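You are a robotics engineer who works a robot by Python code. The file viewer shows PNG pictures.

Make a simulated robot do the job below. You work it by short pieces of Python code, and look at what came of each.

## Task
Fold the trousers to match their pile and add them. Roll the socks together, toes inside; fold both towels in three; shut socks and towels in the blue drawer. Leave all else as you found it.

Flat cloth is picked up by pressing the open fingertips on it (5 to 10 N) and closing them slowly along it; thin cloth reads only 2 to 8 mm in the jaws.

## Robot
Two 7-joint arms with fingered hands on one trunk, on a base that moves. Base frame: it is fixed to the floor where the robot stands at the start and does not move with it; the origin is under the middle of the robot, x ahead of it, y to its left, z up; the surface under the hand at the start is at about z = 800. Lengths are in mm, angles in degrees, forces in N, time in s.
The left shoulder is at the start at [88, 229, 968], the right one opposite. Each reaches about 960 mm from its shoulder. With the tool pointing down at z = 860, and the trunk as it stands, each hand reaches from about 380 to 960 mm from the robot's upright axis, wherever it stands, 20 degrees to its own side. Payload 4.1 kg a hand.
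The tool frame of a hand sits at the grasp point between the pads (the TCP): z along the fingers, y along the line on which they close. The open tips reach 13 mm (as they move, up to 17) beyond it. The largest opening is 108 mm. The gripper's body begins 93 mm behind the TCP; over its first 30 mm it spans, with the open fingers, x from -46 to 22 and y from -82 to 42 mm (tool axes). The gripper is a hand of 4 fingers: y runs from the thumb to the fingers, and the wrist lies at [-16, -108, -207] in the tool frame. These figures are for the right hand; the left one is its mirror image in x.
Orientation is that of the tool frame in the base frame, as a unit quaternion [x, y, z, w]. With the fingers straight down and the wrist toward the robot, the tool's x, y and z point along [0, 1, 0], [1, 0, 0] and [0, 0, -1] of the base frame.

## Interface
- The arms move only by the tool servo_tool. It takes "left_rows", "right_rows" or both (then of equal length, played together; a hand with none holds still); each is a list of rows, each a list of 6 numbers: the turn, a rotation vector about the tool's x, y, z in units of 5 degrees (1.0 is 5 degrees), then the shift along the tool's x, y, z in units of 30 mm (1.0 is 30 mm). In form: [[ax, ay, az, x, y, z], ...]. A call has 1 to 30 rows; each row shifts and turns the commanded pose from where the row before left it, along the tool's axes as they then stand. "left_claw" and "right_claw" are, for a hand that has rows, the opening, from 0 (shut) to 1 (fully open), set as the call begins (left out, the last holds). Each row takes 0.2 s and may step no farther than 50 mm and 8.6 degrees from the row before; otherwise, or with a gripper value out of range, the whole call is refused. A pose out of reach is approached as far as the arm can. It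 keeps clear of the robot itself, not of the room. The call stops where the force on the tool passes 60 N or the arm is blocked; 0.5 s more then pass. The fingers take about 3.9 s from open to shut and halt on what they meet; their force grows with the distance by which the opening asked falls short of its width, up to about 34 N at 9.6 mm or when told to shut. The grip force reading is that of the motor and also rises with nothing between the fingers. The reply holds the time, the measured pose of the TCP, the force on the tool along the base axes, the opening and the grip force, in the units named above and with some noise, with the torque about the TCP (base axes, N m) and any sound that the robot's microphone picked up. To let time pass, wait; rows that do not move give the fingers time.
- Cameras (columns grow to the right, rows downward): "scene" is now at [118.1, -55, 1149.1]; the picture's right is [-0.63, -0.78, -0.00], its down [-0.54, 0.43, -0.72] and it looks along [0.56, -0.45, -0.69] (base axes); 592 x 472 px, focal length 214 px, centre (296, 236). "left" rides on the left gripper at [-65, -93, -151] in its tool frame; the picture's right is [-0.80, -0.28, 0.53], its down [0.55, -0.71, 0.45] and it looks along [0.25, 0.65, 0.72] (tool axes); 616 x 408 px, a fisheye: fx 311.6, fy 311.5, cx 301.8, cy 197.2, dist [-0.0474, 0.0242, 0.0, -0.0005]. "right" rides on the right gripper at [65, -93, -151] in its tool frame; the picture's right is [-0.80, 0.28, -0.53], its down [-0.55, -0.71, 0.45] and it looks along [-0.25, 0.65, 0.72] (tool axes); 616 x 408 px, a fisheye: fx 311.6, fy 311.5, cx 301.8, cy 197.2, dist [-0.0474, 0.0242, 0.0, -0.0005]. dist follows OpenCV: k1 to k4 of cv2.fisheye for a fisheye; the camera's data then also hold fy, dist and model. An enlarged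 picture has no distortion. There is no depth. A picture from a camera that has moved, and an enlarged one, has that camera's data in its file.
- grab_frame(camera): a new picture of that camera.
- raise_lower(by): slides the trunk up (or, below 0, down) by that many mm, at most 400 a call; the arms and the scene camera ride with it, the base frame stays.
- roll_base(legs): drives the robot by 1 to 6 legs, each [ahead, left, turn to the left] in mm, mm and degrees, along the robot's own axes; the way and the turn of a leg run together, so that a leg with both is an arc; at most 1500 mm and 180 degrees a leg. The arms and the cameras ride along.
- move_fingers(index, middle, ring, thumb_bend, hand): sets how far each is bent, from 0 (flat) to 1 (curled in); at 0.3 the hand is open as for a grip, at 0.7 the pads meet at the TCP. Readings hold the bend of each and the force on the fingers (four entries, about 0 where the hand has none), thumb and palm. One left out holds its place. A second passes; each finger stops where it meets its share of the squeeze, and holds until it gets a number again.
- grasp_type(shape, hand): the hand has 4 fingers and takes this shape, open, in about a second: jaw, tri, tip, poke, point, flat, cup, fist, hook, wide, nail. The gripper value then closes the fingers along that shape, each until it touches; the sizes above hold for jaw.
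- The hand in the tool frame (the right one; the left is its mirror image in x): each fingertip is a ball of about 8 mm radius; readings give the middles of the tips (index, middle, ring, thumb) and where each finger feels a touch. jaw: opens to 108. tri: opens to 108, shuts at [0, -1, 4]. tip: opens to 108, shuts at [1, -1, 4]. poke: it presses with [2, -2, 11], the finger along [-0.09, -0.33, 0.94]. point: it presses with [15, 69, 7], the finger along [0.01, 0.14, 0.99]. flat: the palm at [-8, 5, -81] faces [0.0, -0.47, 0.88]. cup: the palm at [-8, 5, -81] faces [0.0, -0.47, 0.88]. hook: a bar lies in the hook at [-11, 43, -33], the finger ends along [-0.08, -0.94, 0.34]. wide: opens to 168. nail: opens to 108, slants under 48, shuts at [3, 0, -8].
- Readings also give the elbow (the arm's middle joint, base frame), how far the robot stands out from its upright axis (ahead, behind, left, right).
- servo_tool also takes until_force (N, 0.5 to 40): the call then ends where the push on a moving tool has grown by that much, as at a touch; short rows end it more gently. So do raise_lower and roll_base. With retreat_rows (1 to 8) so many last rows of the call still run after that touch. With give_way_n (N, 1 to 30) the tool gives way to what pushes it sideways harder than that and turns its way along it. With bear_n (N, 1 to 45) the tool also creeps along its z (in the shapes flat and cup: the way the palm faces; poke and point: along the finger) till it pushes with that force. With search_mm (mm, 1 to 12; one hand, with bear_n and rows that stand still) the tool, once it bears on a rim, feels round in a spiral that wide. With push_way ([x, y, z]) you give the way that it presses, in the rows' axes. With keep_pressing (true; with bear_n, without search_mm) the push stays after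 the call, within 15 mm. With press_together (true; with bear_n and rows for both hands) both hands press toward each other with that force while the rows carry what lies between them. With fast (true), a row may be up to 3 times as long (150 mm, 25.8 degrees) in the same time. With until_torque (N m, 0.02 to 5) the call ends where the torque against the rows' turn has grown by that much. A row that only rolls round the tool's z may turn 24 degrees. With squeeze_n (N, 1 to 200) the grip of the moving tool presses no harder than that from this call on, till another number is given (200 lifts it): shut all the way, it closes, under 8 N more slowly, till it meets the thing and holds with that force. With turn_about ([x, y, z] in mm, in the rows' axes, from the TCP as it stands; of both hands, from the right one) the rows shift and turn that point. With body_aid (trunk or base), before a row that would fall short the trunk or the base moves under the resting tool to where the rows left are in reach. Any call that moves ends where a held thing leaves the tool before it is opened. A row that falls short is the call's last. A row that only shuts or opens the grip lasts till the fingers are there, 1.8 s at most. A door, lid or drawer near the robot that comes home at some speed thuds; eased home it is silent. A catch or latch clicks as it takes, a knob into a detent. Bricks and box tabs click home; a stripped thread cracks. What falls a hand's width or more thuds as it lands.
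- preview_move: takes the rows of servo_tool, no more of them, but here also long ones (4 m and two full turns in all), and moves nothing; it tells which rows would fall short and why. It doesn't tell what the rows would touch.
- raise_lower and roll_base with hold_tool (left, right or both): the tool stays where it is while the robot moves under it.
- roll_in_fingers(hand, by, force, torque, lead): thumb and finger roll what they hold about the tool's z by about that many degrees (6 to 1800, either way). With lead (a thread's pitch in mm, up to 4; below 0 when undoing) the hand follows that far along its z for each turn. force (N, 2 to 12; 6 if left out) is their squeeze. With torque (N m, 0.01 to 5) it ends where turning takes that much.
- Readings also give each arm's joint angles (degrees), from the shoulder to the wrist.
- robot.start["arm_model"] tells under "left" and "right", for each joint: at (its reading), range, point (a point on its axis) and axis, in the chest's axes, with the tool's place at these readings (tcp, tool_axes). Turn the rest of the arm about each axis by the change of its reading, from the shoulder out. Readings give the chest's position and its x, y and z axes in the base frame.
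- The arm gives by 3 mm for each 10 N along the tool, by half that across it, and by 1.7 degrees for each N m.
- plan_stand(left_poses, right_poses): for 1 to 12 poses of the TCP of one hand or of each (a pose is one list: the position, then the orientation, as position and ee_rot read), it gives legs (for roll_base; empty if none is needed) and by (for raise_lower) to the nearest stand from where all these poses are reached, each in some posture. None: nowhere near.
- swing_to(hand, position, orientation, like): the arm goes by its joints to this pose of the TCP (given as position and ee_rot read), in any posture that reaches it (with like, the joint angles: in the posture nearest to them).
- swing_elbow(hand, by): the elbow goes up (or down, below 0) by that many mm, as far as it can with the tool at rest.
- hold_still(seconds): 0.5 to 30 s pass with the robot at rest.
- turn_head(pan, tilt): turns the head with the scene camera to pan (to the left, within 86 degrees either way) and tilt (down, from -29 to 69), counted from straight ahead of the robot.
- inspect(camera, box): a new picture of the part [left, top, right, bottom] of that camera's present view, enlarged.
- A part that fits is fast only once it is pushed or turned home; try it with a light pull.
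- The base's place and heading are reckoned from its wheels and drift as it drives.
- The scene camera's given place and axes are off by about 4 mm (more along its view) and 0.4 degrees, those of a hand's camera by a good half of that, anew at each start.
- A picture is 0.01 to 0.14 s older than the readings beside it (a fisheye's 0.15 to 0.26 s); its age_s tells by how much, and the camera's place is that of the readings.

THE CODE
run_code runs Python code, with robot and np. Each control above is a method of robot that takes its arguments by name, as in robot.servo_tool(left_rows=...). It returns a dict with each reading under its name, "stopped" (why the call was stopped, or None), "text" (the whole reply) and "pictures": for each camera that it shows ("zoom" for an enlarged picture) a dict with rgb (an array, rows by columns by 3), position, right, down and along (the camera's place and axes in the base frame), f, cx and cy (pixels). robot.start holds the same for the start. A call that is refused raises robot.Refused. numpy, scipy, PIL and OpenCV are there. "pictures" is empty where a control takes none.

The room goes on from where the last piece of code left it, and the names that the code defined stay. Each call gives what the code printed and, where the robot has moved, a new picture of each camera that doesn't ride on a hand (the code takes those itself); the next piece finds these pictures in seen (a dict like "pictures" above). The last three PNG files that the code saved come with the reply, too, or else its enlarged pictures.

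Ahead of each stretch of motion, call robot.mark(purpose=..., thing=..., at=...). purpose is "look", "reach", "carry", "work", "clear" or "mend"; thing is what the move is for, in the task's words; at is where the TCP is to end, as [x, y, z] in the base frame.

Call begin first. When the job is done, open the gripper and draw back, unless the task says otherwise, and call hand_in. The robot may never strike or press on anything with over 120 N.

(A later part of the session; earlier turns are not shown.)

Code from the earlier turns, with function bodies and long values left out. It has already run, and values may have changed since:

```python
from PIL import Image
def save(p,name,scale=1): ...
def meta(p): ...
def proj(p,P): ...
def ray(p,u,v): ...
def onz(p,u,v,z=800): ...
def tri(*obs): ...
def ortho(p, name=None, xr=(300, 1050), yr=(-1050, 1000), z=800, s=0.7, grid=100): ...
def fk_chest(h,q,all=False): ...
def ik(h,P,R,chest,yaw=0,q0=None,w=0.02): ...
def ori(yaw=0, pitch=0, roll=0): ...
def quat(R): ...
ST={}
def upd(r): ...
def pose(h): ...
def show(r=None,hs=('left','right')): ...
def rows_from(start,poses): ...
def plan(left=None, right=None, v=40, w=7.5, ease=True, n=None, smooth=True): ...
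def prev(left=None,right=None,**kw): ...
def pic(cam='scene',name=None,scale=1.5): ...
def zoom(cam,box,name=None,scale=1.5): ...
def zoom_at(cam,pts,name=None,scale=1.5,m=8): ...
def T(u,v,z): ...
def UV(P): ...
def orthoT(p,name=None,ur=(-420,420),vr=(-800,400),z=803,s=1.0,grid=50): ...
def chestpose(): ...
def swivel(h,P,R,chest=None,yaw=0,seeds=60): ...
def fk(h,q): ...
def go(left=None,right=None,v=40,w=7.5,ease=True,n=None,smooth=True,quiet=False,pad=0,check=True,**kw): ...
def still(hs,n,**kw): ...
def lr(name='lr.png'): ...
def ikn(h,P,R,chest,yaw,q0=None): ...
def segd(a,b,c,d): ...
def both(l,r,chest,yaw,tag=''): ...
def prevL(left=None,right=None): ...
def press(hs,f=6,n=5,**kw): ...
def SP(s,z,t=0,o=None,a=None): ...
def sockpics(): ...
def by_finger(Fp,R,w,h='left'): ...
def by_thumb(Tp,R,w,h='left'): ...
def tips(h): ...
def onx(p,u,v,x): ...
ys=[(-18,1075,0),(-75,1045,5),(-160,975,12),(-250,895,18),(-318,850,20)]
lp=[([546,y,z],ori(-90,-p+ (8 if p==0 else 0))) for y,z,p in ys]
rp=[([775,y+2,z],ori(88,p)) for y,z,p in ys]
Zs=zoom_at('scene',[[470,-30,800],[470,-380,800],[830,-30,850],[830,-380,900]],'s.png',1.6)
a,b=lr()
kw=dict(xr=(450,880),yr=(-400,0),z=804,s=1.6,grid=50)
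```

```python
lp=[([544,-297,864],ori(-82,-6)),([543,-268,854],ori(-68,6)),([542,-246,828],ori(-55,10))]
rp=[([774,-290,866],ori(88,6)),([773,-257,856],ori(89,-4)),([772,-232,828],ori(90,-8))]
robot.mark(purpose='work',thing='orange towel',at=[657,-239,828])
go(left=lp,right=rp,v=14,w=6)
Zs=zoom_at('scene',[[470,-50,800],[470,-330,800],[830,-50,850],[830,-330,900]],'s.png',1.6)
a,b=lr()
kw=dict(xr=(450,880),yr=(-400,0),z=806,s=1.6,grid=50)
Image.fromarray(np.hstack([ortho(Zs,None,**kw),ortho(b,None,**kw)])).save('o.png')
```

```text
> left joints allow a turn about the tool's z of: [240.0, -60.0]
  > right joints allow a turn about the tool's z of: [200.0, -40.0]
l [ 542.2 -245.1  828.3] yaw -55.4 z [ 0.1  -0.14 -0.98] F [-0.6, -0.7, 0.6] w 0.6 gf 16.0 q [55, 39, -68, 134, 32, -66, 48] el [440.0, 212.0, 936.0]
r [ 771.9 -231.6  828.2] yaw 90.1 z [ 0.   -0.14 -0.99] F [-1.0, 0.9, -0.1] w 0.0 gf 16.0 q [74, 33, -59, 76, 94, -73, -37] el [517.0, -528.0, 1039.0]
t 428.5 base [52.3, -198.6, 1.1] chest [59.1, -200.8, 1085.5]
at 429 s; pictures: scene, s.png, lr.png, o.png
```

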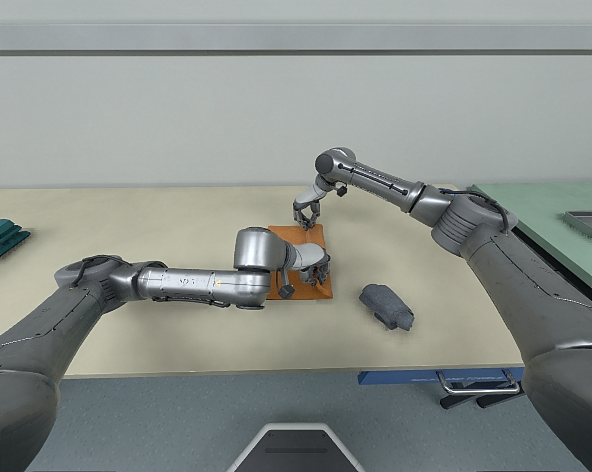

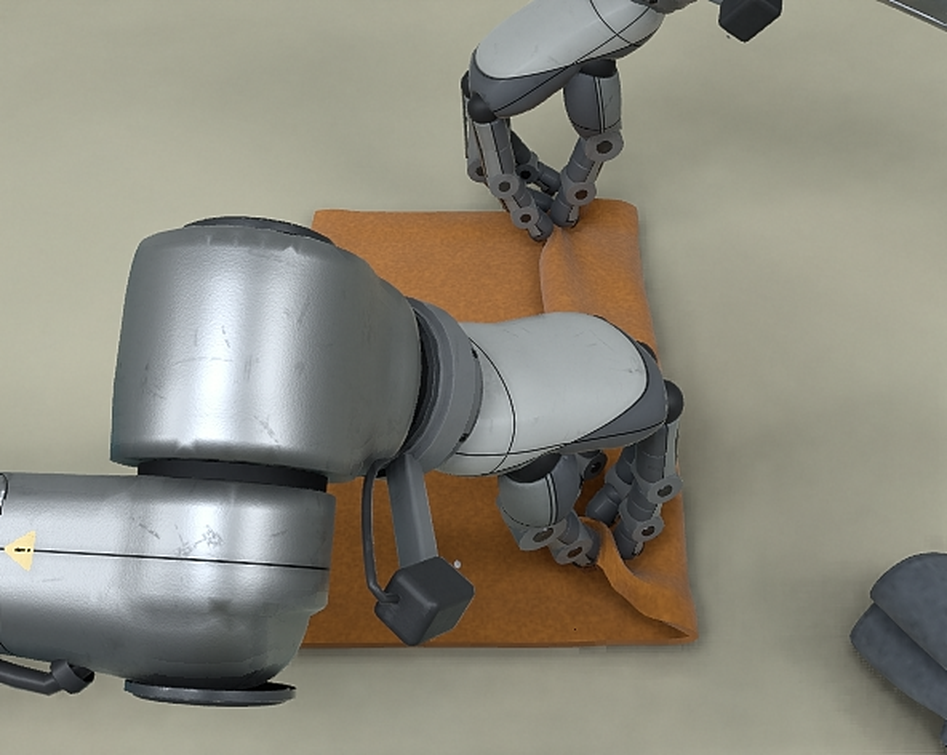

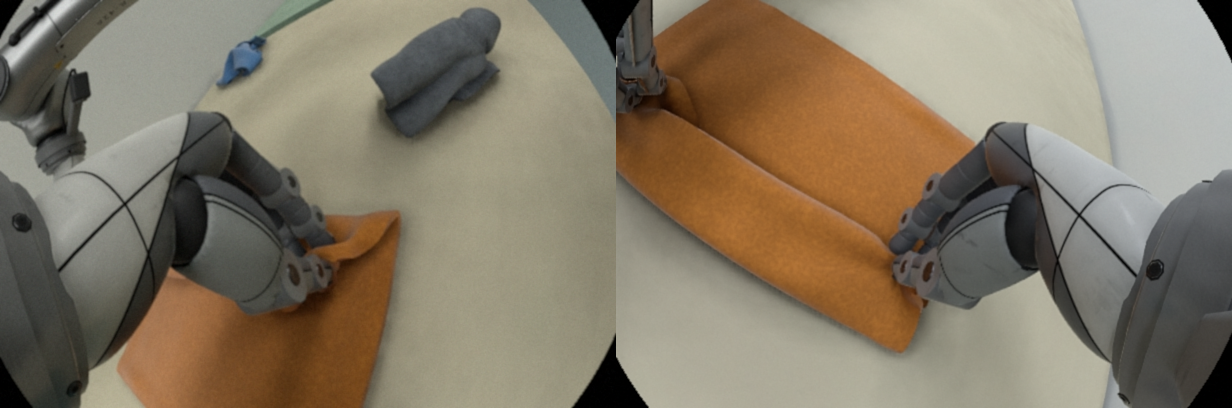

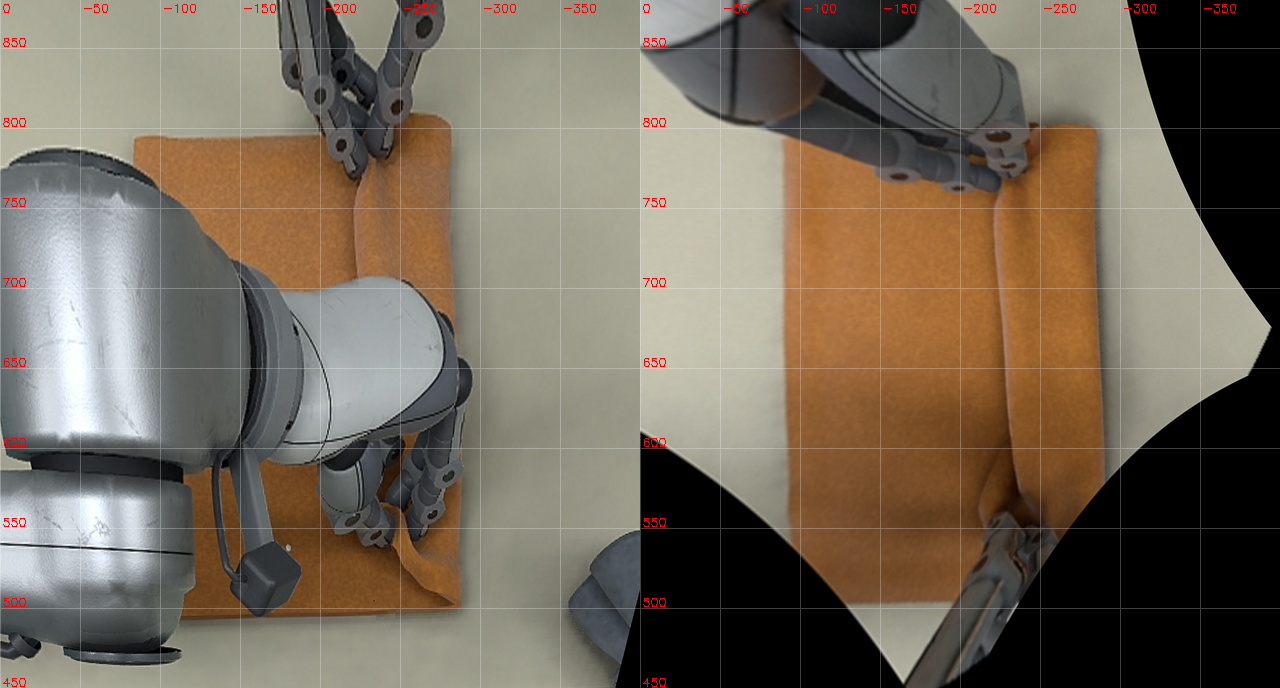

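```python
robot.mark(purpose='mend',thing='orange towel',at=[657,-215,860])
lp=[([543,-243,852],ori(-60,-6)),([543,-222,864],ori(-64,-24))]
rp=[([772,-229,852],ori(90,6)),([772,-208,862],ori(90,24))]
go(left=lp,right=rp,v=14,w=6)
Zs=zoom_at('scene',[[470,-50,800],[470,-330,800],[830,-50,850],[830,-330,900]],'s.png',1.6)
a,b=lr()
Zl=zoom('left',[120,180,480,408],'zl.png',1.5)
```

```text
> left joints allow a turn about the tool's z of: [120.0, -140.0]
  > right joints allow a turn about the tool's z of: [100.0, -50.0]
l [ 543.6 -223.4  863.8] yaw -63.7 z [-0.18  0.37 -0.91] F [-2.0, 0.2, -3.3] w 0.0 gf 15.8 q [80, 34, -70, 120, 79, -83, 37] el [510.0, 137.0, 1075.0]
r [ 772.5 -209.   861.2] yaw 90.0 z [-0.01  0.41 -0.91] F [-1.2, -0.8, -1.5] w 0.0 gf 16.5 q [62, 35, -42, 76, 111, -63, -52] el [490.0, -566.0, 981.0]
t 430.7 base [52.3, -198.6, 1.1] chest [59.6, -201.5, 1085.6]
at 431 s; pictures: scene, s.png, lr.png, zl.png
```

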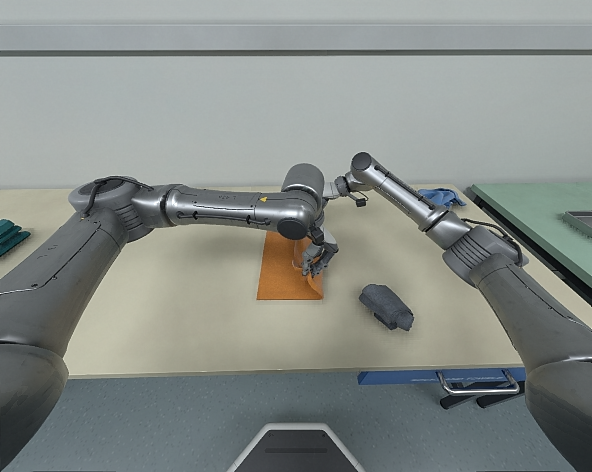

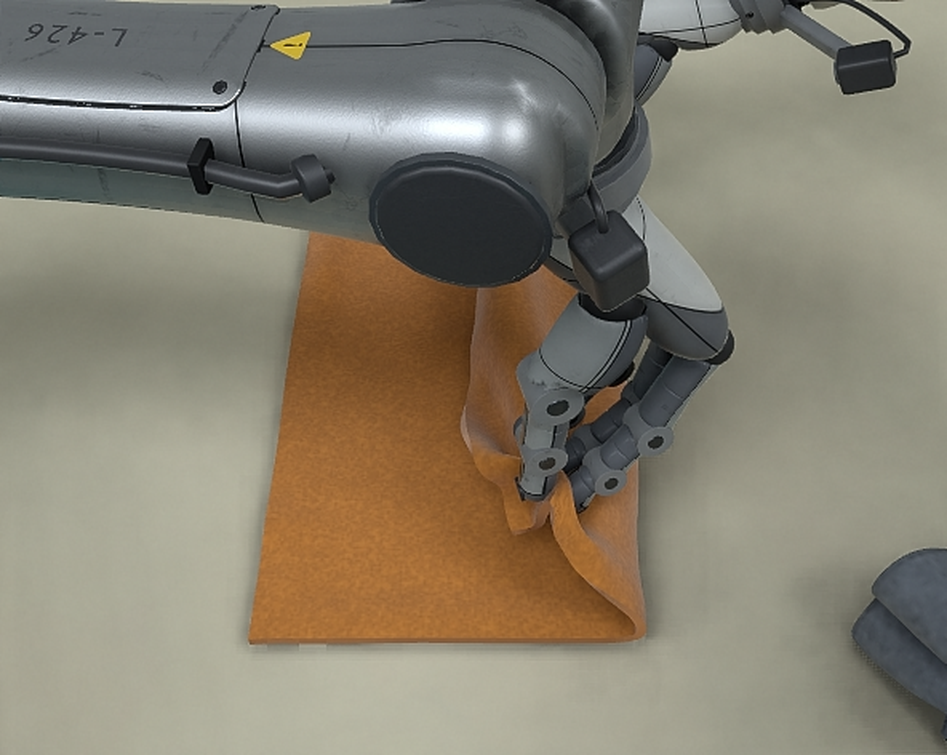

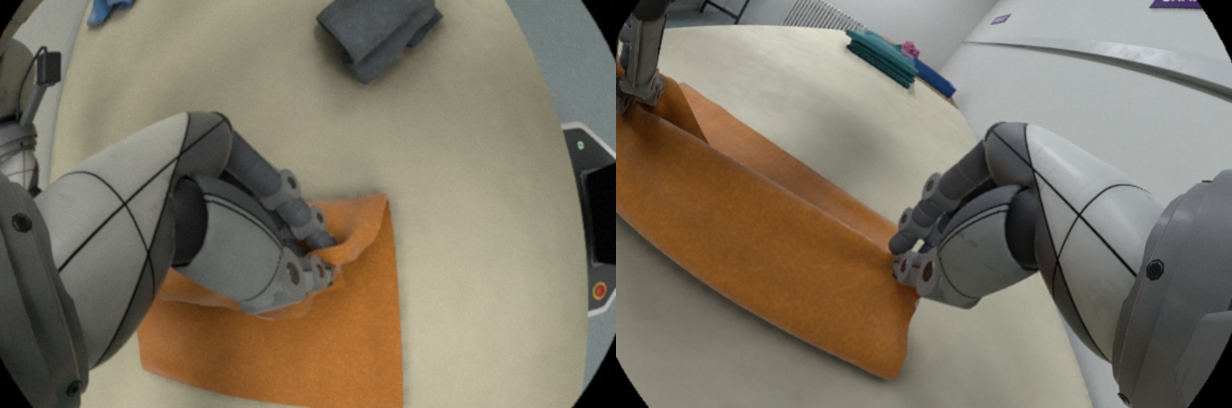

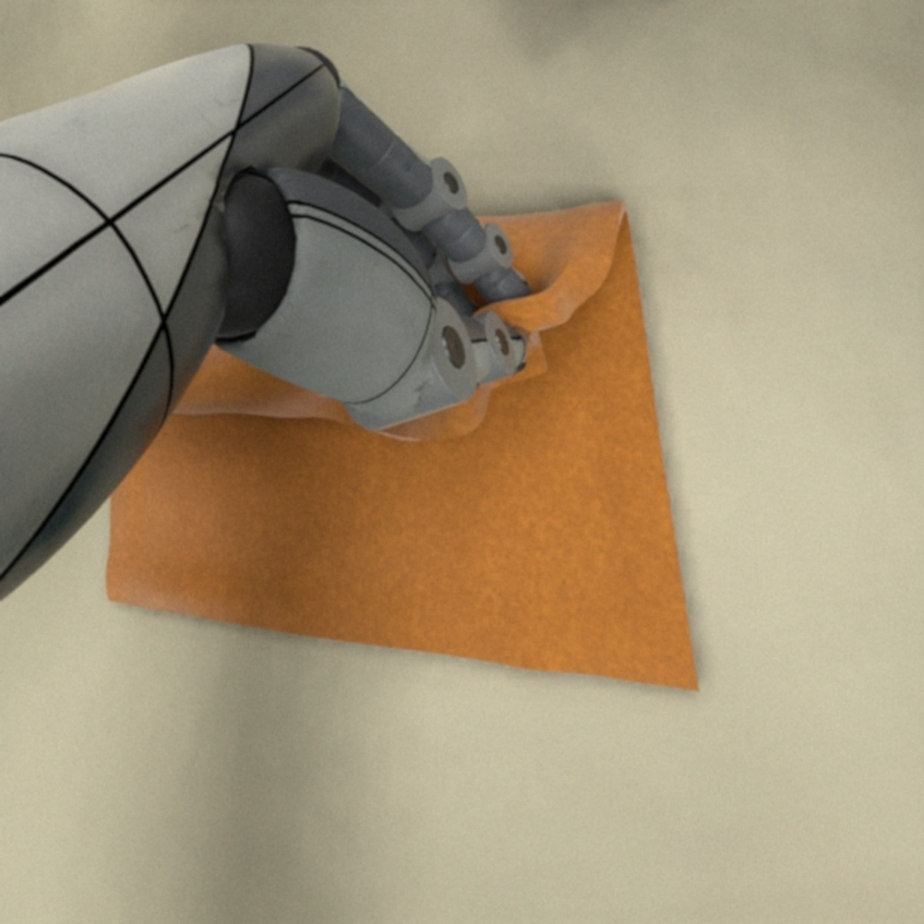

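```python
robot.mark(purpose='work',thing='orange towel',at=[657,-243,825])
lp=[([543,-226,846],ori(-62,-22)),([541,-241,832],ori(-56,-14)),([540,-252,825],ori(-52,-6))]
rp=[([772,-211,845],ori(90,22)),([771,-225,832],ori(90,14)),([770,-235,825],ori(90,6))]
go(left=lp,right=rp,v=10,w=5,quiet=True)
Zs0=zoom_at('scene',[[470,-50,800],[470,-330,800],[830,-50,850],[830,-330,900]],'s0.png',1.6)
PL,RL=pose('left');PR,RR=pose('right')
robot.mark(purpose='clear',thing='orange towel',at=[657,-150,885])
go(left=[(PL-13*RL[:,1]*[1,1,0],RL)],right=[(PR+9*RR[:,1]*[1,1,0],RR)],n=5,ease=False,left_claw=.26,right_claw=.2,quiet=True)
PL,RL=pose('left');PR,RR=pose('right')
go(left=[(PL+[0,3,30],RL),([535,-130,885],ori(-90,5))],right=[(PR+[0,3,30],RR),([768,-120,885],ori(90,-3))],v=25,w=7,left_claw=.25,right_claw=.25)
Zs=zoom_at('scene',[[470,-50,800],[470,-330,800],[830,-50,850],[830,-330,900]],'s.png',1.6)
a=pic('left');b=pic('right')
kw=dict(xr=(450,850),yr=(-330,-30),z=807,s=1.6,grid=50)
Image.fromarray(np.hstack([ortho(Zs,None,**kw),ortho(a,None,**kw),ortho(b,None,**kw)])).save('o.png')
```

```text
> left joints allow a turn about the tool's z of: [190.0, -40.0]
  > right joints allow a turn about the tool's z of: [100.0, -30.0]
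l [ 534.2 -129.   885.5] yaw -90.1 z [-0.   -0.09 -1.  ] F [-3.5, -1.0, -1.2] w 26.4 gf 0.1 q [64, 61, -58, 133, 94, -53, -10] el [406.0, 310.0, 1065.0]
r [ 767.5 -119.8  885.6] yaw 90.0 z [ 0.   -0.05 -1.  ] F [-0.3, -1.4, -0.2] w 25.0 gf 0.1 q [80, 24, -57, 70, 95, -72, -32] el [532.0, -455.0, 1063.0]
t 437.2 base [52.3, -198.6, 1.1] chest [59.2, -200.0, 1086.7]
at 437 s; pictures: scene, s0.png, s.png, o.png
```

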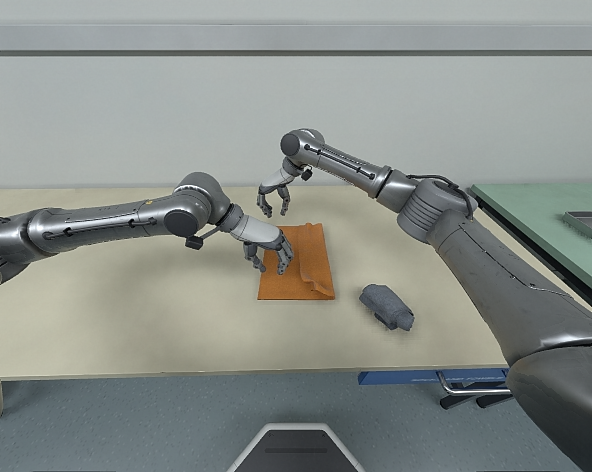

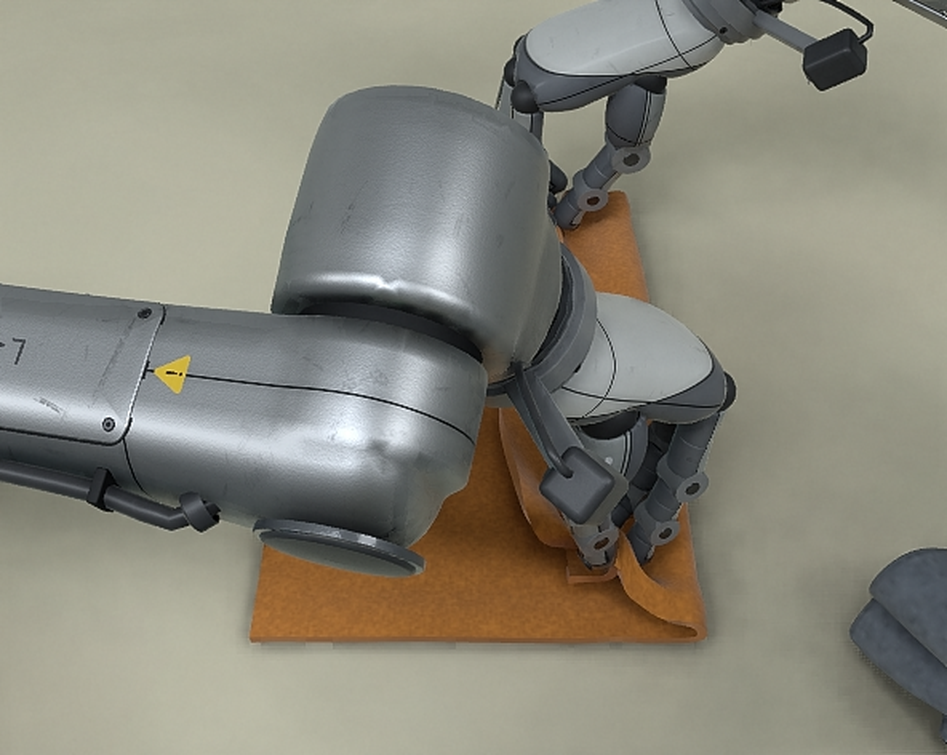

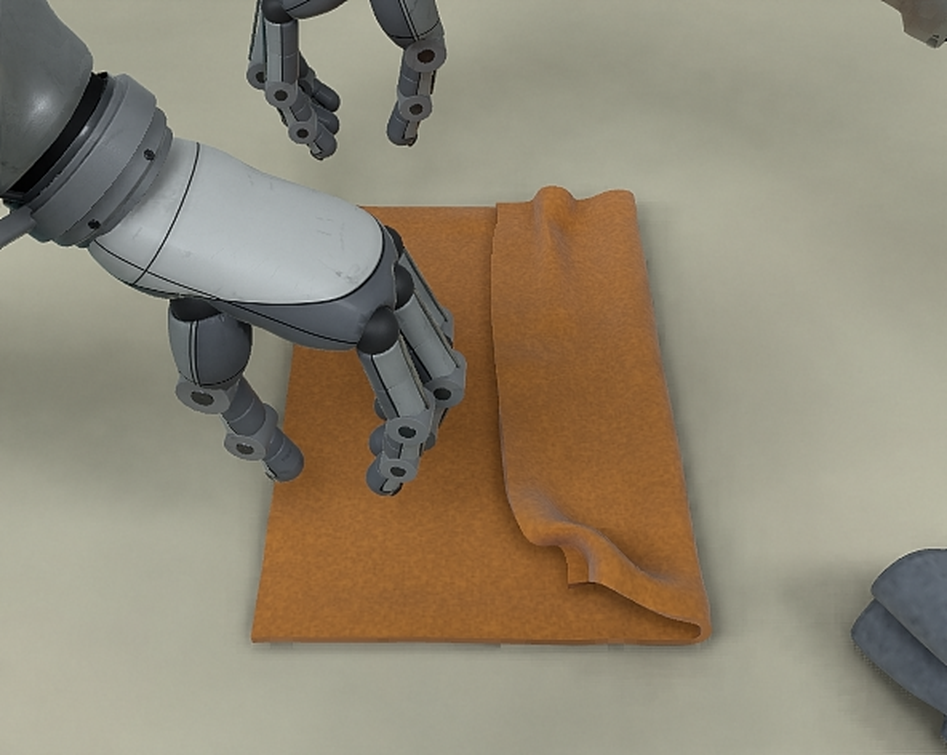

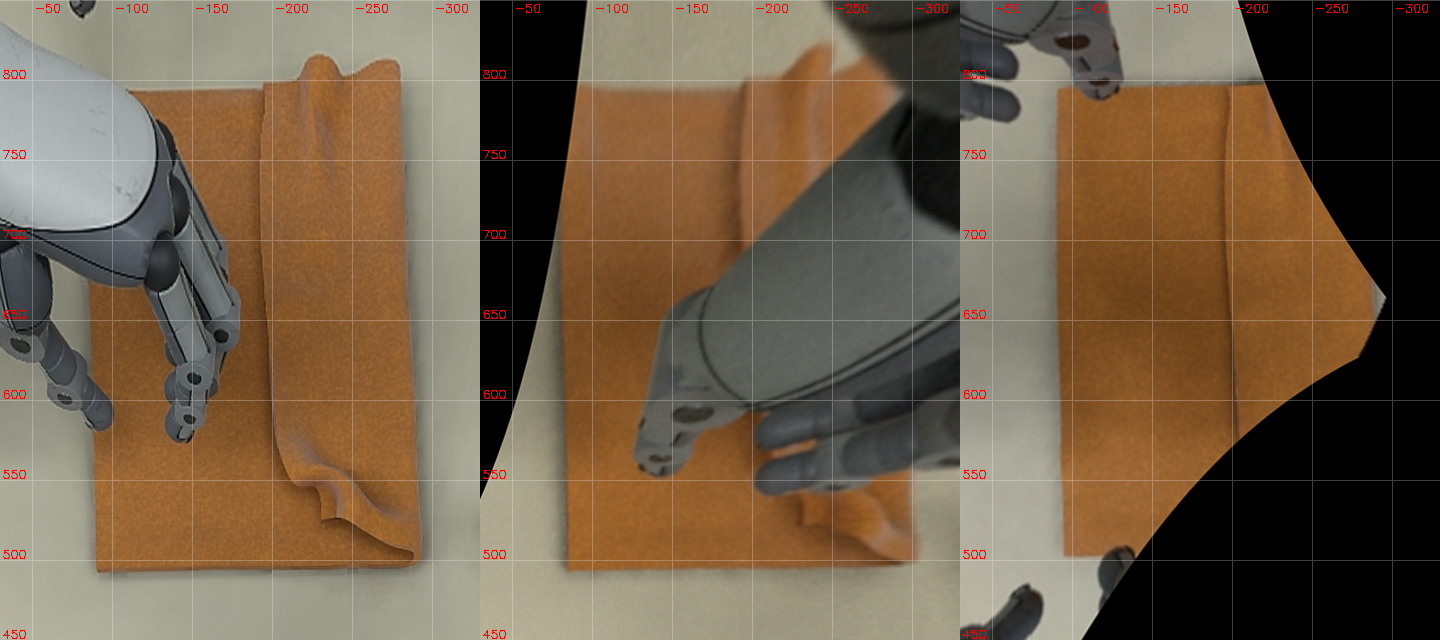

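```python
w=26.4
R=ori(-50,-30)
pts=[(552,-255,850),(557,-263,815.5),(502,-200,815),(496,-190,832)]
W=[(by_finger(p,R,w),R) for p in pts]
robot.mark(purpose='work',thing='orange towel',at=W[2][0].tolist())
go(left=W[:2],v=25,w=7,quiet=True); print(tips('left'),ST['left_wrist_force'])
go(left=W[2:3],v=10,quiet=True); print(tips('left'),ST['left_wrist_force'])
go(left=[W[3],([524,-125,870],ori(-88,3))],v=22,w=7)
Zs=zoom_at('scene',[[470,-50,800],[470,-330,800],[830,-50,850],[830,-330,900]],'s.png',1.6)
a=pic('left');b=pic('right')
kw=dict(xr=(450,850),yr=(-330,-30),z=806,s=1.6,grid=50)
Image.fromarray(np.hstack([ortho(Zs,None,**kw),ortho(a,None,**kw),ortho(b,None,**kw)])).save('o.png')
```

```text
[[ 546.  -272.6  814.3]
 [ 558.3 -260.7  815.5]
 [ 575.1 -251.6  817.9]
 [ 529.7 -238.9  837.8]] [-2.4, -0.4, -0.1]
[[ 489.1 -209.3  813.3]
 [ 503.3 -196.   813.8]
 [ 519.4 -187.6  817.4]
 [ 472.9 -174.5  835.4]] [-0.9, -0.1, 1.7]
  > left joints allow a turn about the tool's z of: [190.0, -30.0]
l [ 523.5 -125.3  870.1] yaw -87.9 z [ 0.01 -0.06 -1.  ] F [-2.8, -0.6, -2.2] w 24.4 gf 0.0 q [67, 63, -65, 136, 88, -50, -4] el [404.0, 314.0, 1078.0]
t 445.3 base [52.3, -198.6, 1.1] chest [59.2, -199.8, 1085.7]
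at 445 s; pictures: scene, s.png, o.png
```

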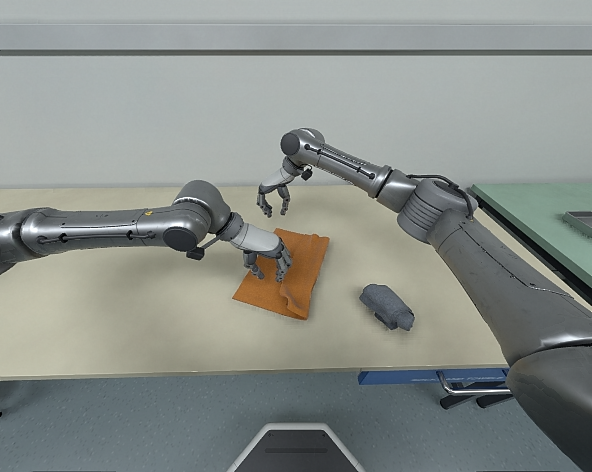

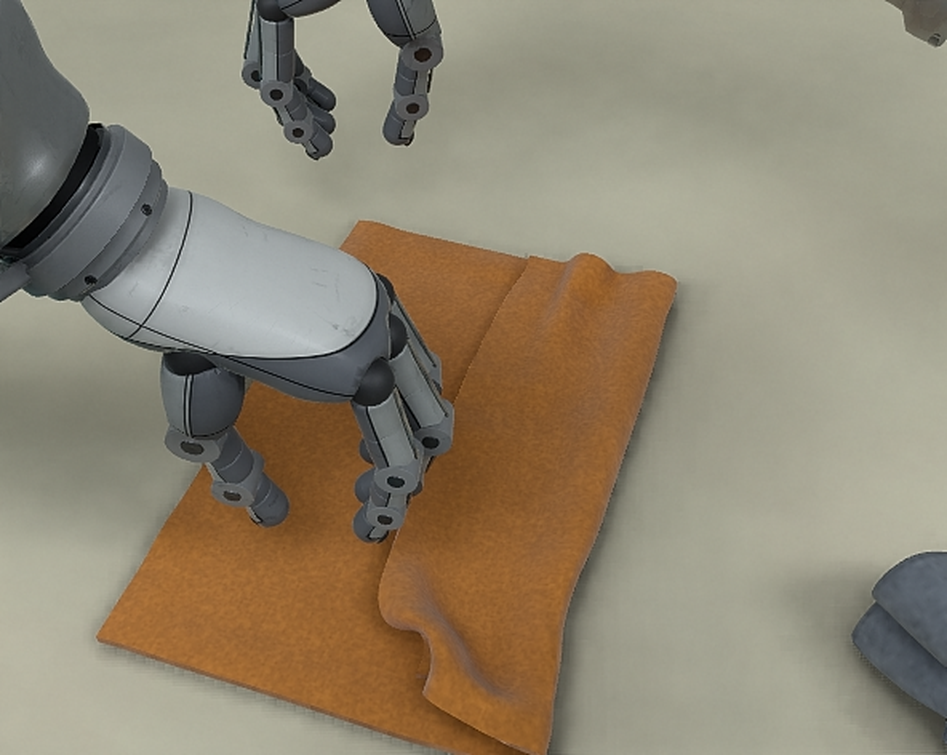

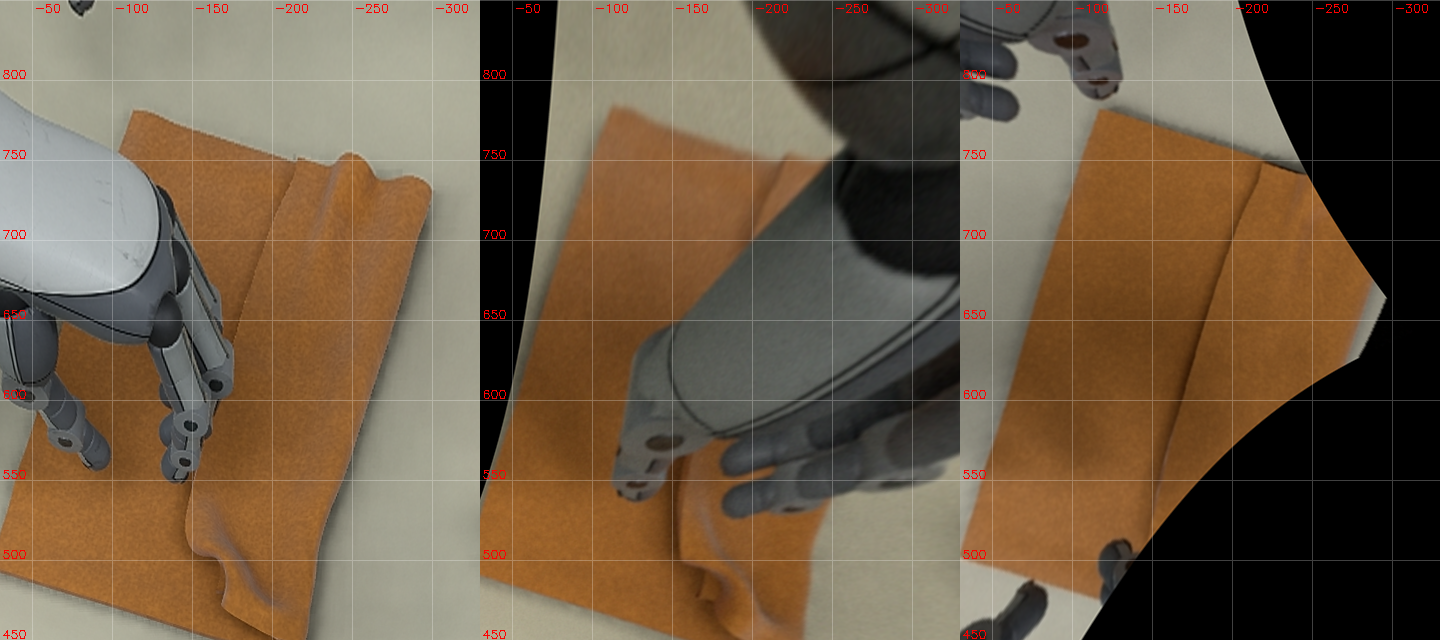

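```python
box=[[430,-110,800],[430,-240,800],[560,-110,830],[560,-240,830]]
Zs=zoom_at('scene',box,'s.png',1.5); Zl=zoom_at('left',box,'zl.png',1.4)
kw=dict(xr=(420,570),yr=(-250,-100),z=808,s=4.5,grid=25)
Image.fromarray(np.hstack([ortho(Zs,None,**kw),ortho(Zl,None,**kw)])).save('o.png')
```

```text
at 445 s; pictures: s.png, zl.png, o.png
```

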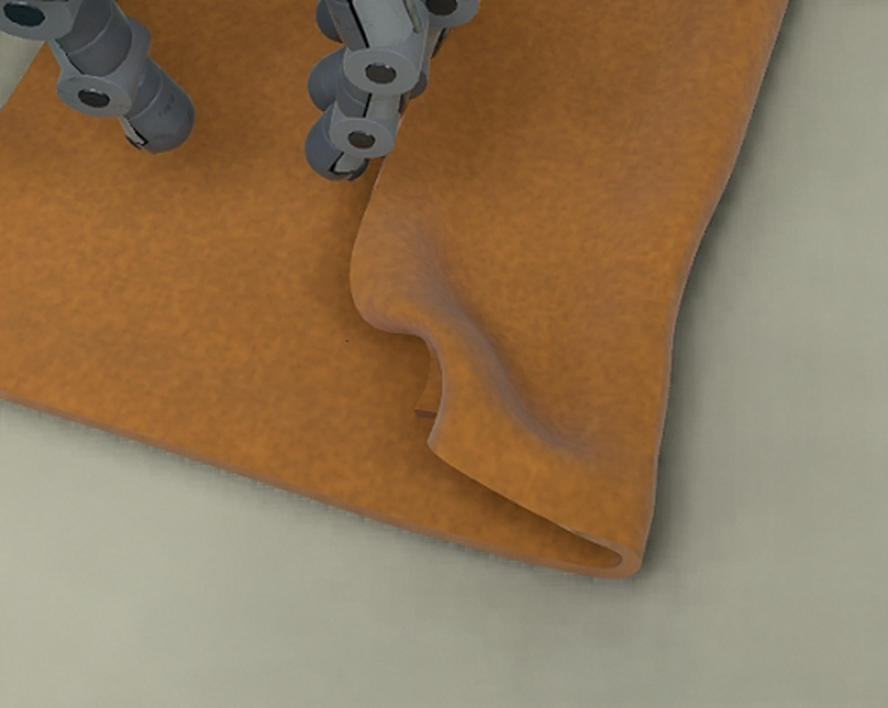

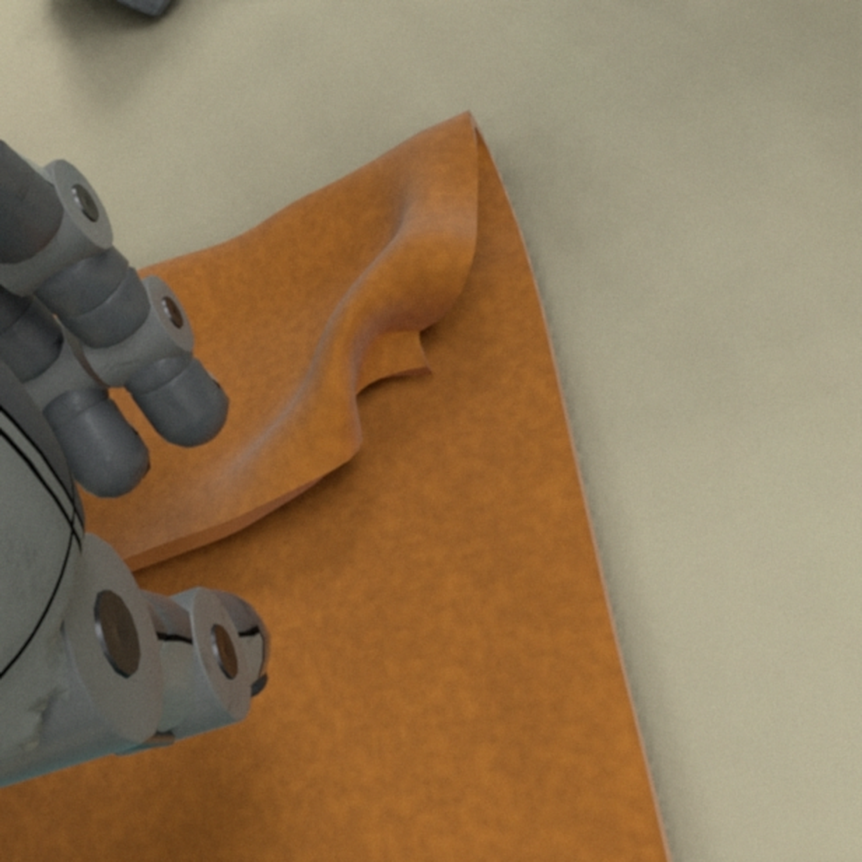

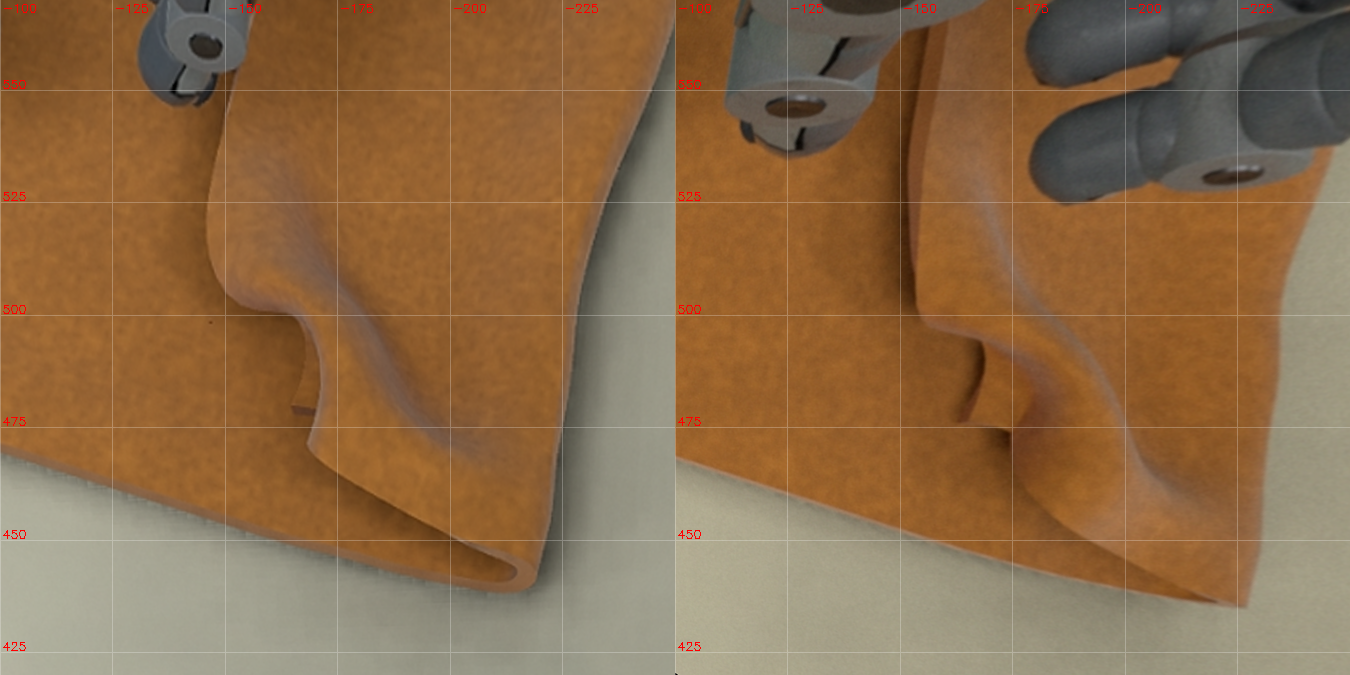

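```python
robot.mark(purpose='mend',thing='orange towel',at=[484,-184,818])
r=robot.roll_base(legs=[[-60,0,0]]); show(r)
Zs=zoom_at('scene',box,'s0.png',1.5); Zl=zoom_at('left',box,'zl.png',1.4)
Image.fromarray(np.hstack([ortho(Zs,None,**kw),ortho(Zl,None,**kw)])).save('o.png')
R=ori(-70,1); w=ST['left_grip_width']
Pg=by_thumb([476.5,-163,817],R,w); print(Pg,prevL(left=[(Pg+[0,0,20],R),(Pg,R)]))
```

```text
l [ 464.5 -126.4  869.5] yaw -88.0 z [ 0.   -0.06 -1.  ] F [-2.5, -0.5, -1.7] w 24.4 gf 0.1 q [67, 63, -65, 136, 88, -50, -4] el [344.0, 313.0, 1078.0]
r [ 708.7 -120.6  884.4] yaw 90.0 z [ 0.   -0.05 -1.  ] F [-1.1, 1.0, -0.5] w 25.0 gf 0.1 q [80, 24, -57, 69, 95, -72, -32] el [472.0, -456.0, 1062.0]
t 446.9 base [-7.7, -203.8, 1.1] chest [0.1, -200.9, 1085.6]
[ 481.08073711 -184.35688496  820.87818415] every row is in reach
at 447 s; pictures: scene, s0.png, zl.png, o.png
```

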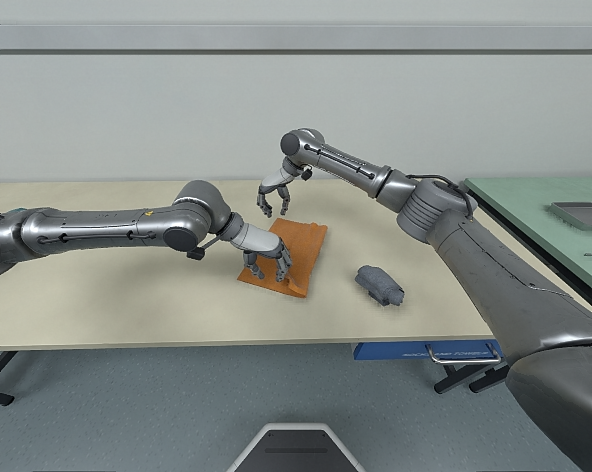

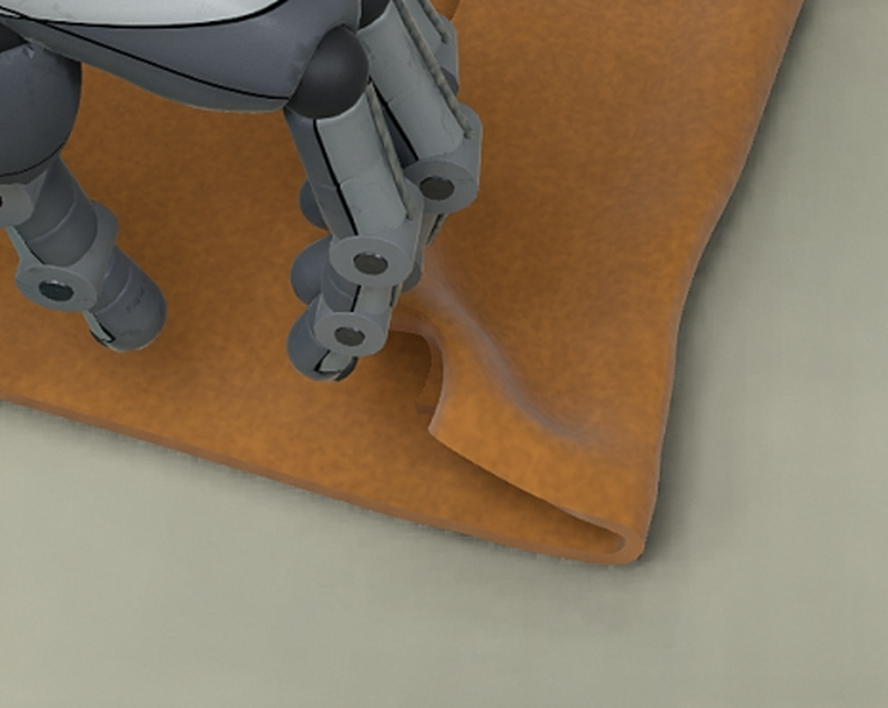

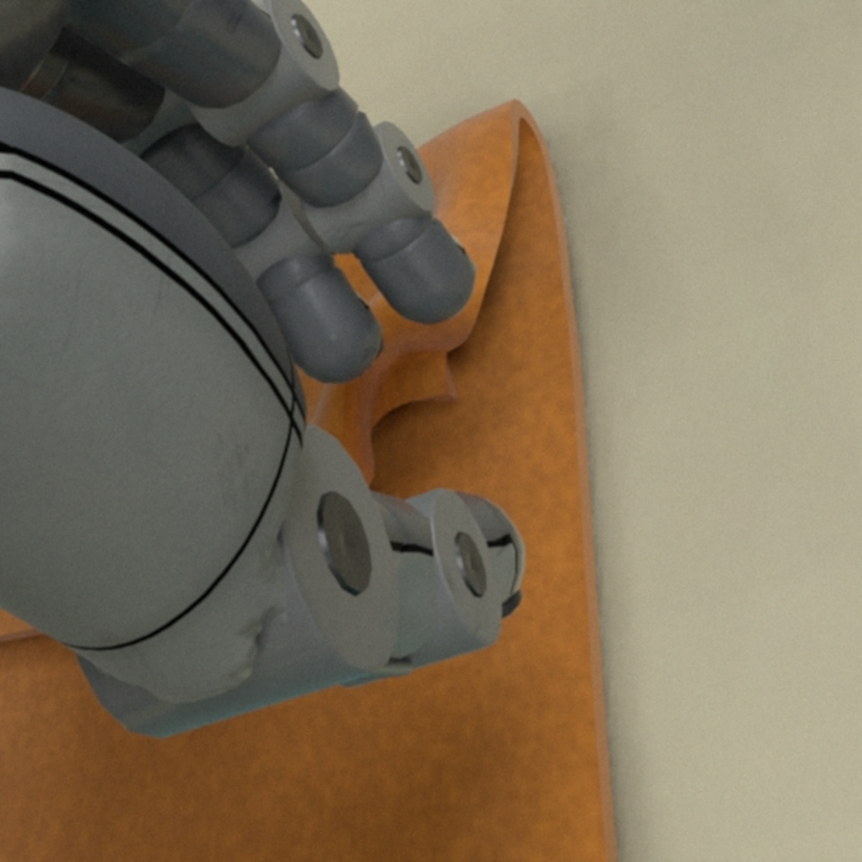

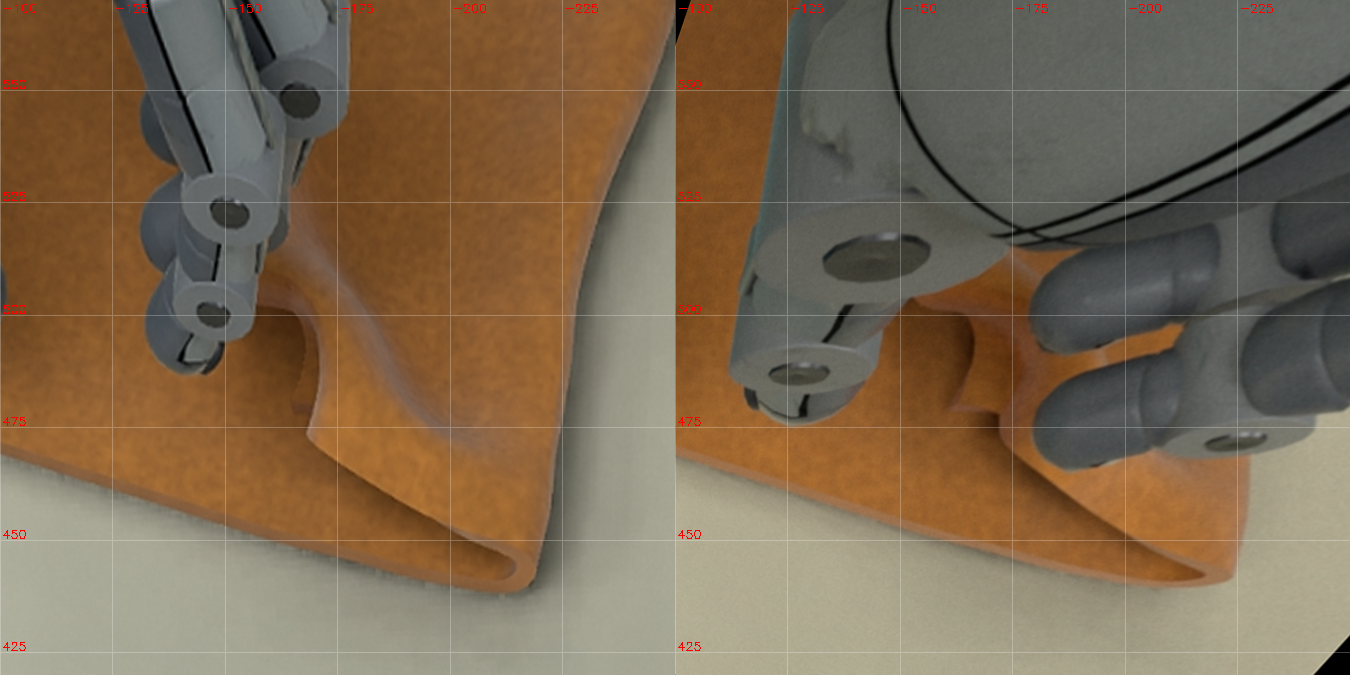

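```python
R=ori(-68,2); w=ST['left_grip_width']
Pg=by_thumb([484,-168,815],R,w); o=-R[:,1]*[1,1,0]
robot.mark(purpose='mend',thing='orange towel',at=Pg.tolist())
go(left=[(Pg+7*o+[0,0,24],R),(Pg+5*o+[0,0,7],R),(Pg,R)],v=14,quiet=True)
press(['left'],6,n=3); print(tips('left'))
Z0=zoom_at('scene',box)
P,R=pose('left')
rows=rows_from((P,R),[(P+o*17*(i+1)/6,R) for i in range(6)])+[[0]*6]
r=robot.servo_tool(left_rows=rows,left_claw=.55,bear_n=6); show(r,['left']); print(tips('left'))
Z1=zoom_at('scene',box)
Image.fromarray(np.hstack([Z0['rgb'],Z1['rgb']])).save('s.png')
Zl=zoom('left',[220,130,480,380],'zl.png',1.3)
```

```text
> left joints allow a turn about the tool's z of: [110.0, -120.0]
l [ 488.8 -189.6  816.5] yaw -68.1 z [ 0.02 -0.04 -1.  ] F [-1.0, 0.5, 6.6] w 30.2 gf 3.0 q [61, 49, -70, 133, 54, -56, 30] el [377.0, 257.0, 1000.0]
t 450.1 base [-7.7, -203.8, 1.1] chest [-1.1, -201.3, 1085.8]
[[ 489.3 -212.9  813.3]
 [ 505.4 -205.7  813.6]
 [ 522.8 -199.5  817.4]
 [ 481.3 -169.   812.8]]
  > left joints allow a turn about the tool's z of: [210.0, -120.0]
l [ 483.2 -175.6  815.3] yaw -68.1 z [ 0.02 -0.04 -1.  ] F [-0.4, -2.7, 5.8] w 41.2 gf 3.7 q [60, 51, -70, 134, 54, -56, 29] el [367.0, 271.0, 1001.0]
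t 452.0 base [-7.6, -203.8, 1.1] chest [-0.9, -201.5, 1085.7]
[[ 485.7 -204.   812.1]
 [ 504.3 -200.5  813.4]
 [ 518.9 -191.3  815.5]
 [ 475.5 -158.9  814.2]]
at 452 s; pictures: scene, s.png, zl.png
```

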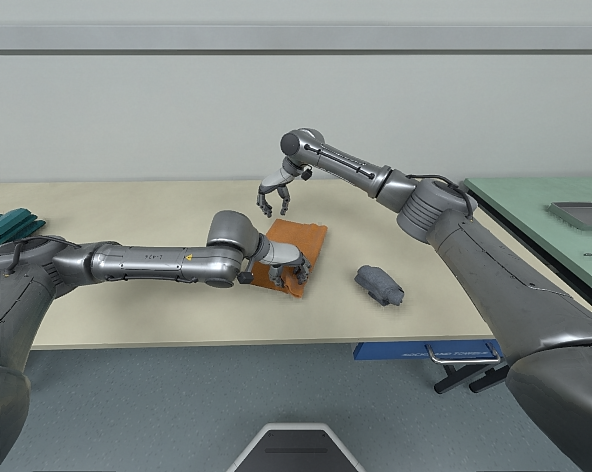

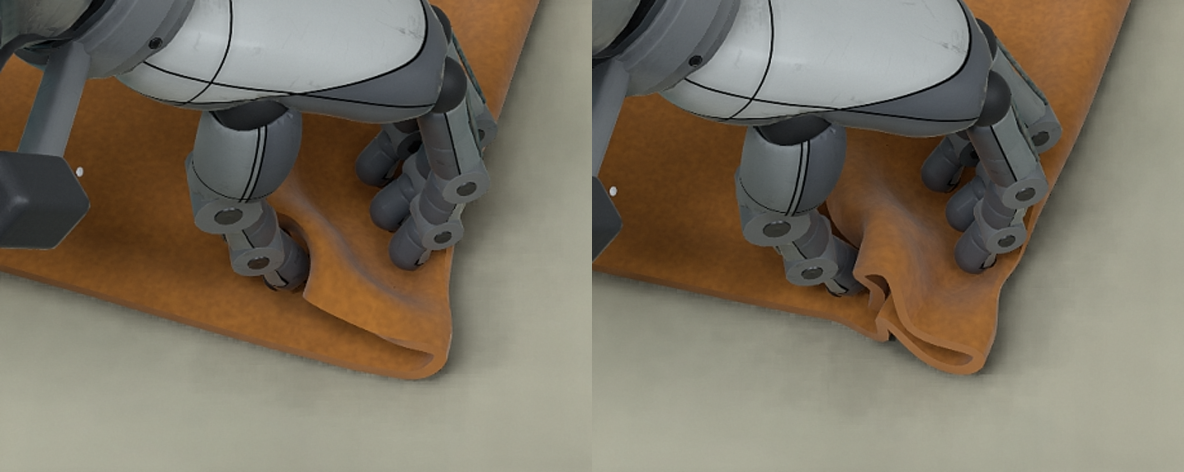

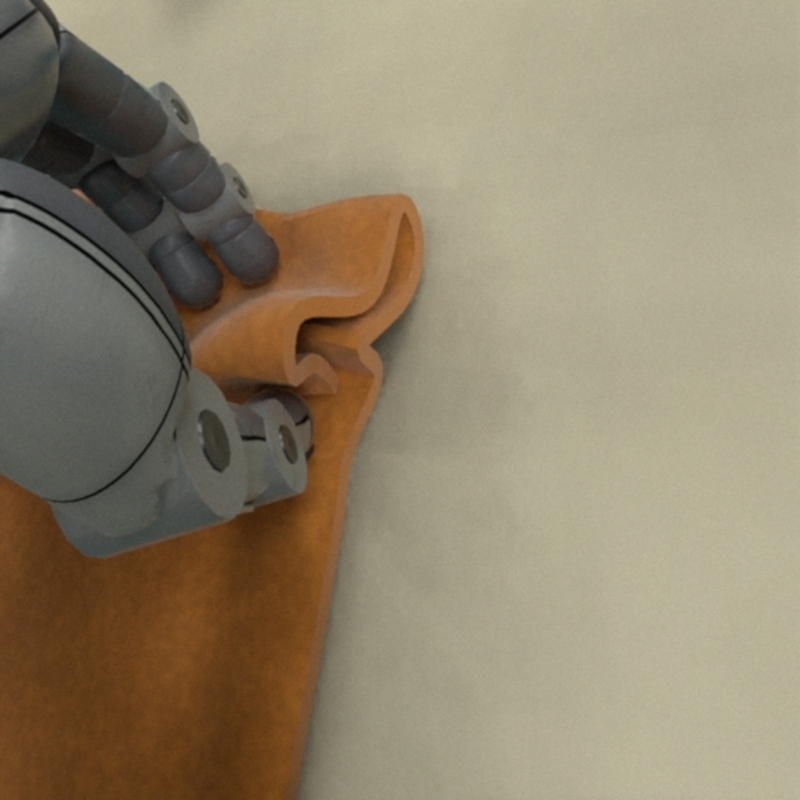

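```python
P,R=pose('left')
robot.mark(purpose='clear',thing='orange towel',at=[510,-70,875])
go(left=[(P+[0,0,28],R),([512,-70,878],ori(-100,3))],v=22,w=7,left_claw=.24)
Zs=zoom_at('scene',[[420,0,800],[420,-330,800],[810,0,850],[810,-330,850]],'s.png',1.6)
Z1=zoom_at('scene',box,'s0.png',1.4)
a=pic('left');b=pic('right')
kw=dict(xr=(400,820),yr=(-320,0),z=805,s=1.5,grid=50)
Image.fromarray(np.hstack([ortho(Zs,None,**kw),ortho(a,None,**kw),ortho(b,None,**kw)])).save('o.png')
```

```text
STOPPED: stopped in row 8 (left hand): the held thing left the tool; the commanded pose is now the measured one
  > left joints allow a turn about the tool's z of: [170.0, -170.0]
  > stopped in row 8 (left hand): the held thing left the tool; the commanded pose is now the measured one
l [510.6 -69.3 876.8] yaw -99.8 z [-0.01 -0.04 -1.  ] F [-1.2, -2.0, -1.9] w 25.6 gf 0.1 q [68, 64, -60, 121, 112, -60, -36] el [338.0, 319.0, 1089.0]
t 454.4 base [-7.7, -203.8, 1.1] chest [-0.3, -200.8, 1085.7]
at 454 s; pictures: scene, s.png, s0.png, o.png
```

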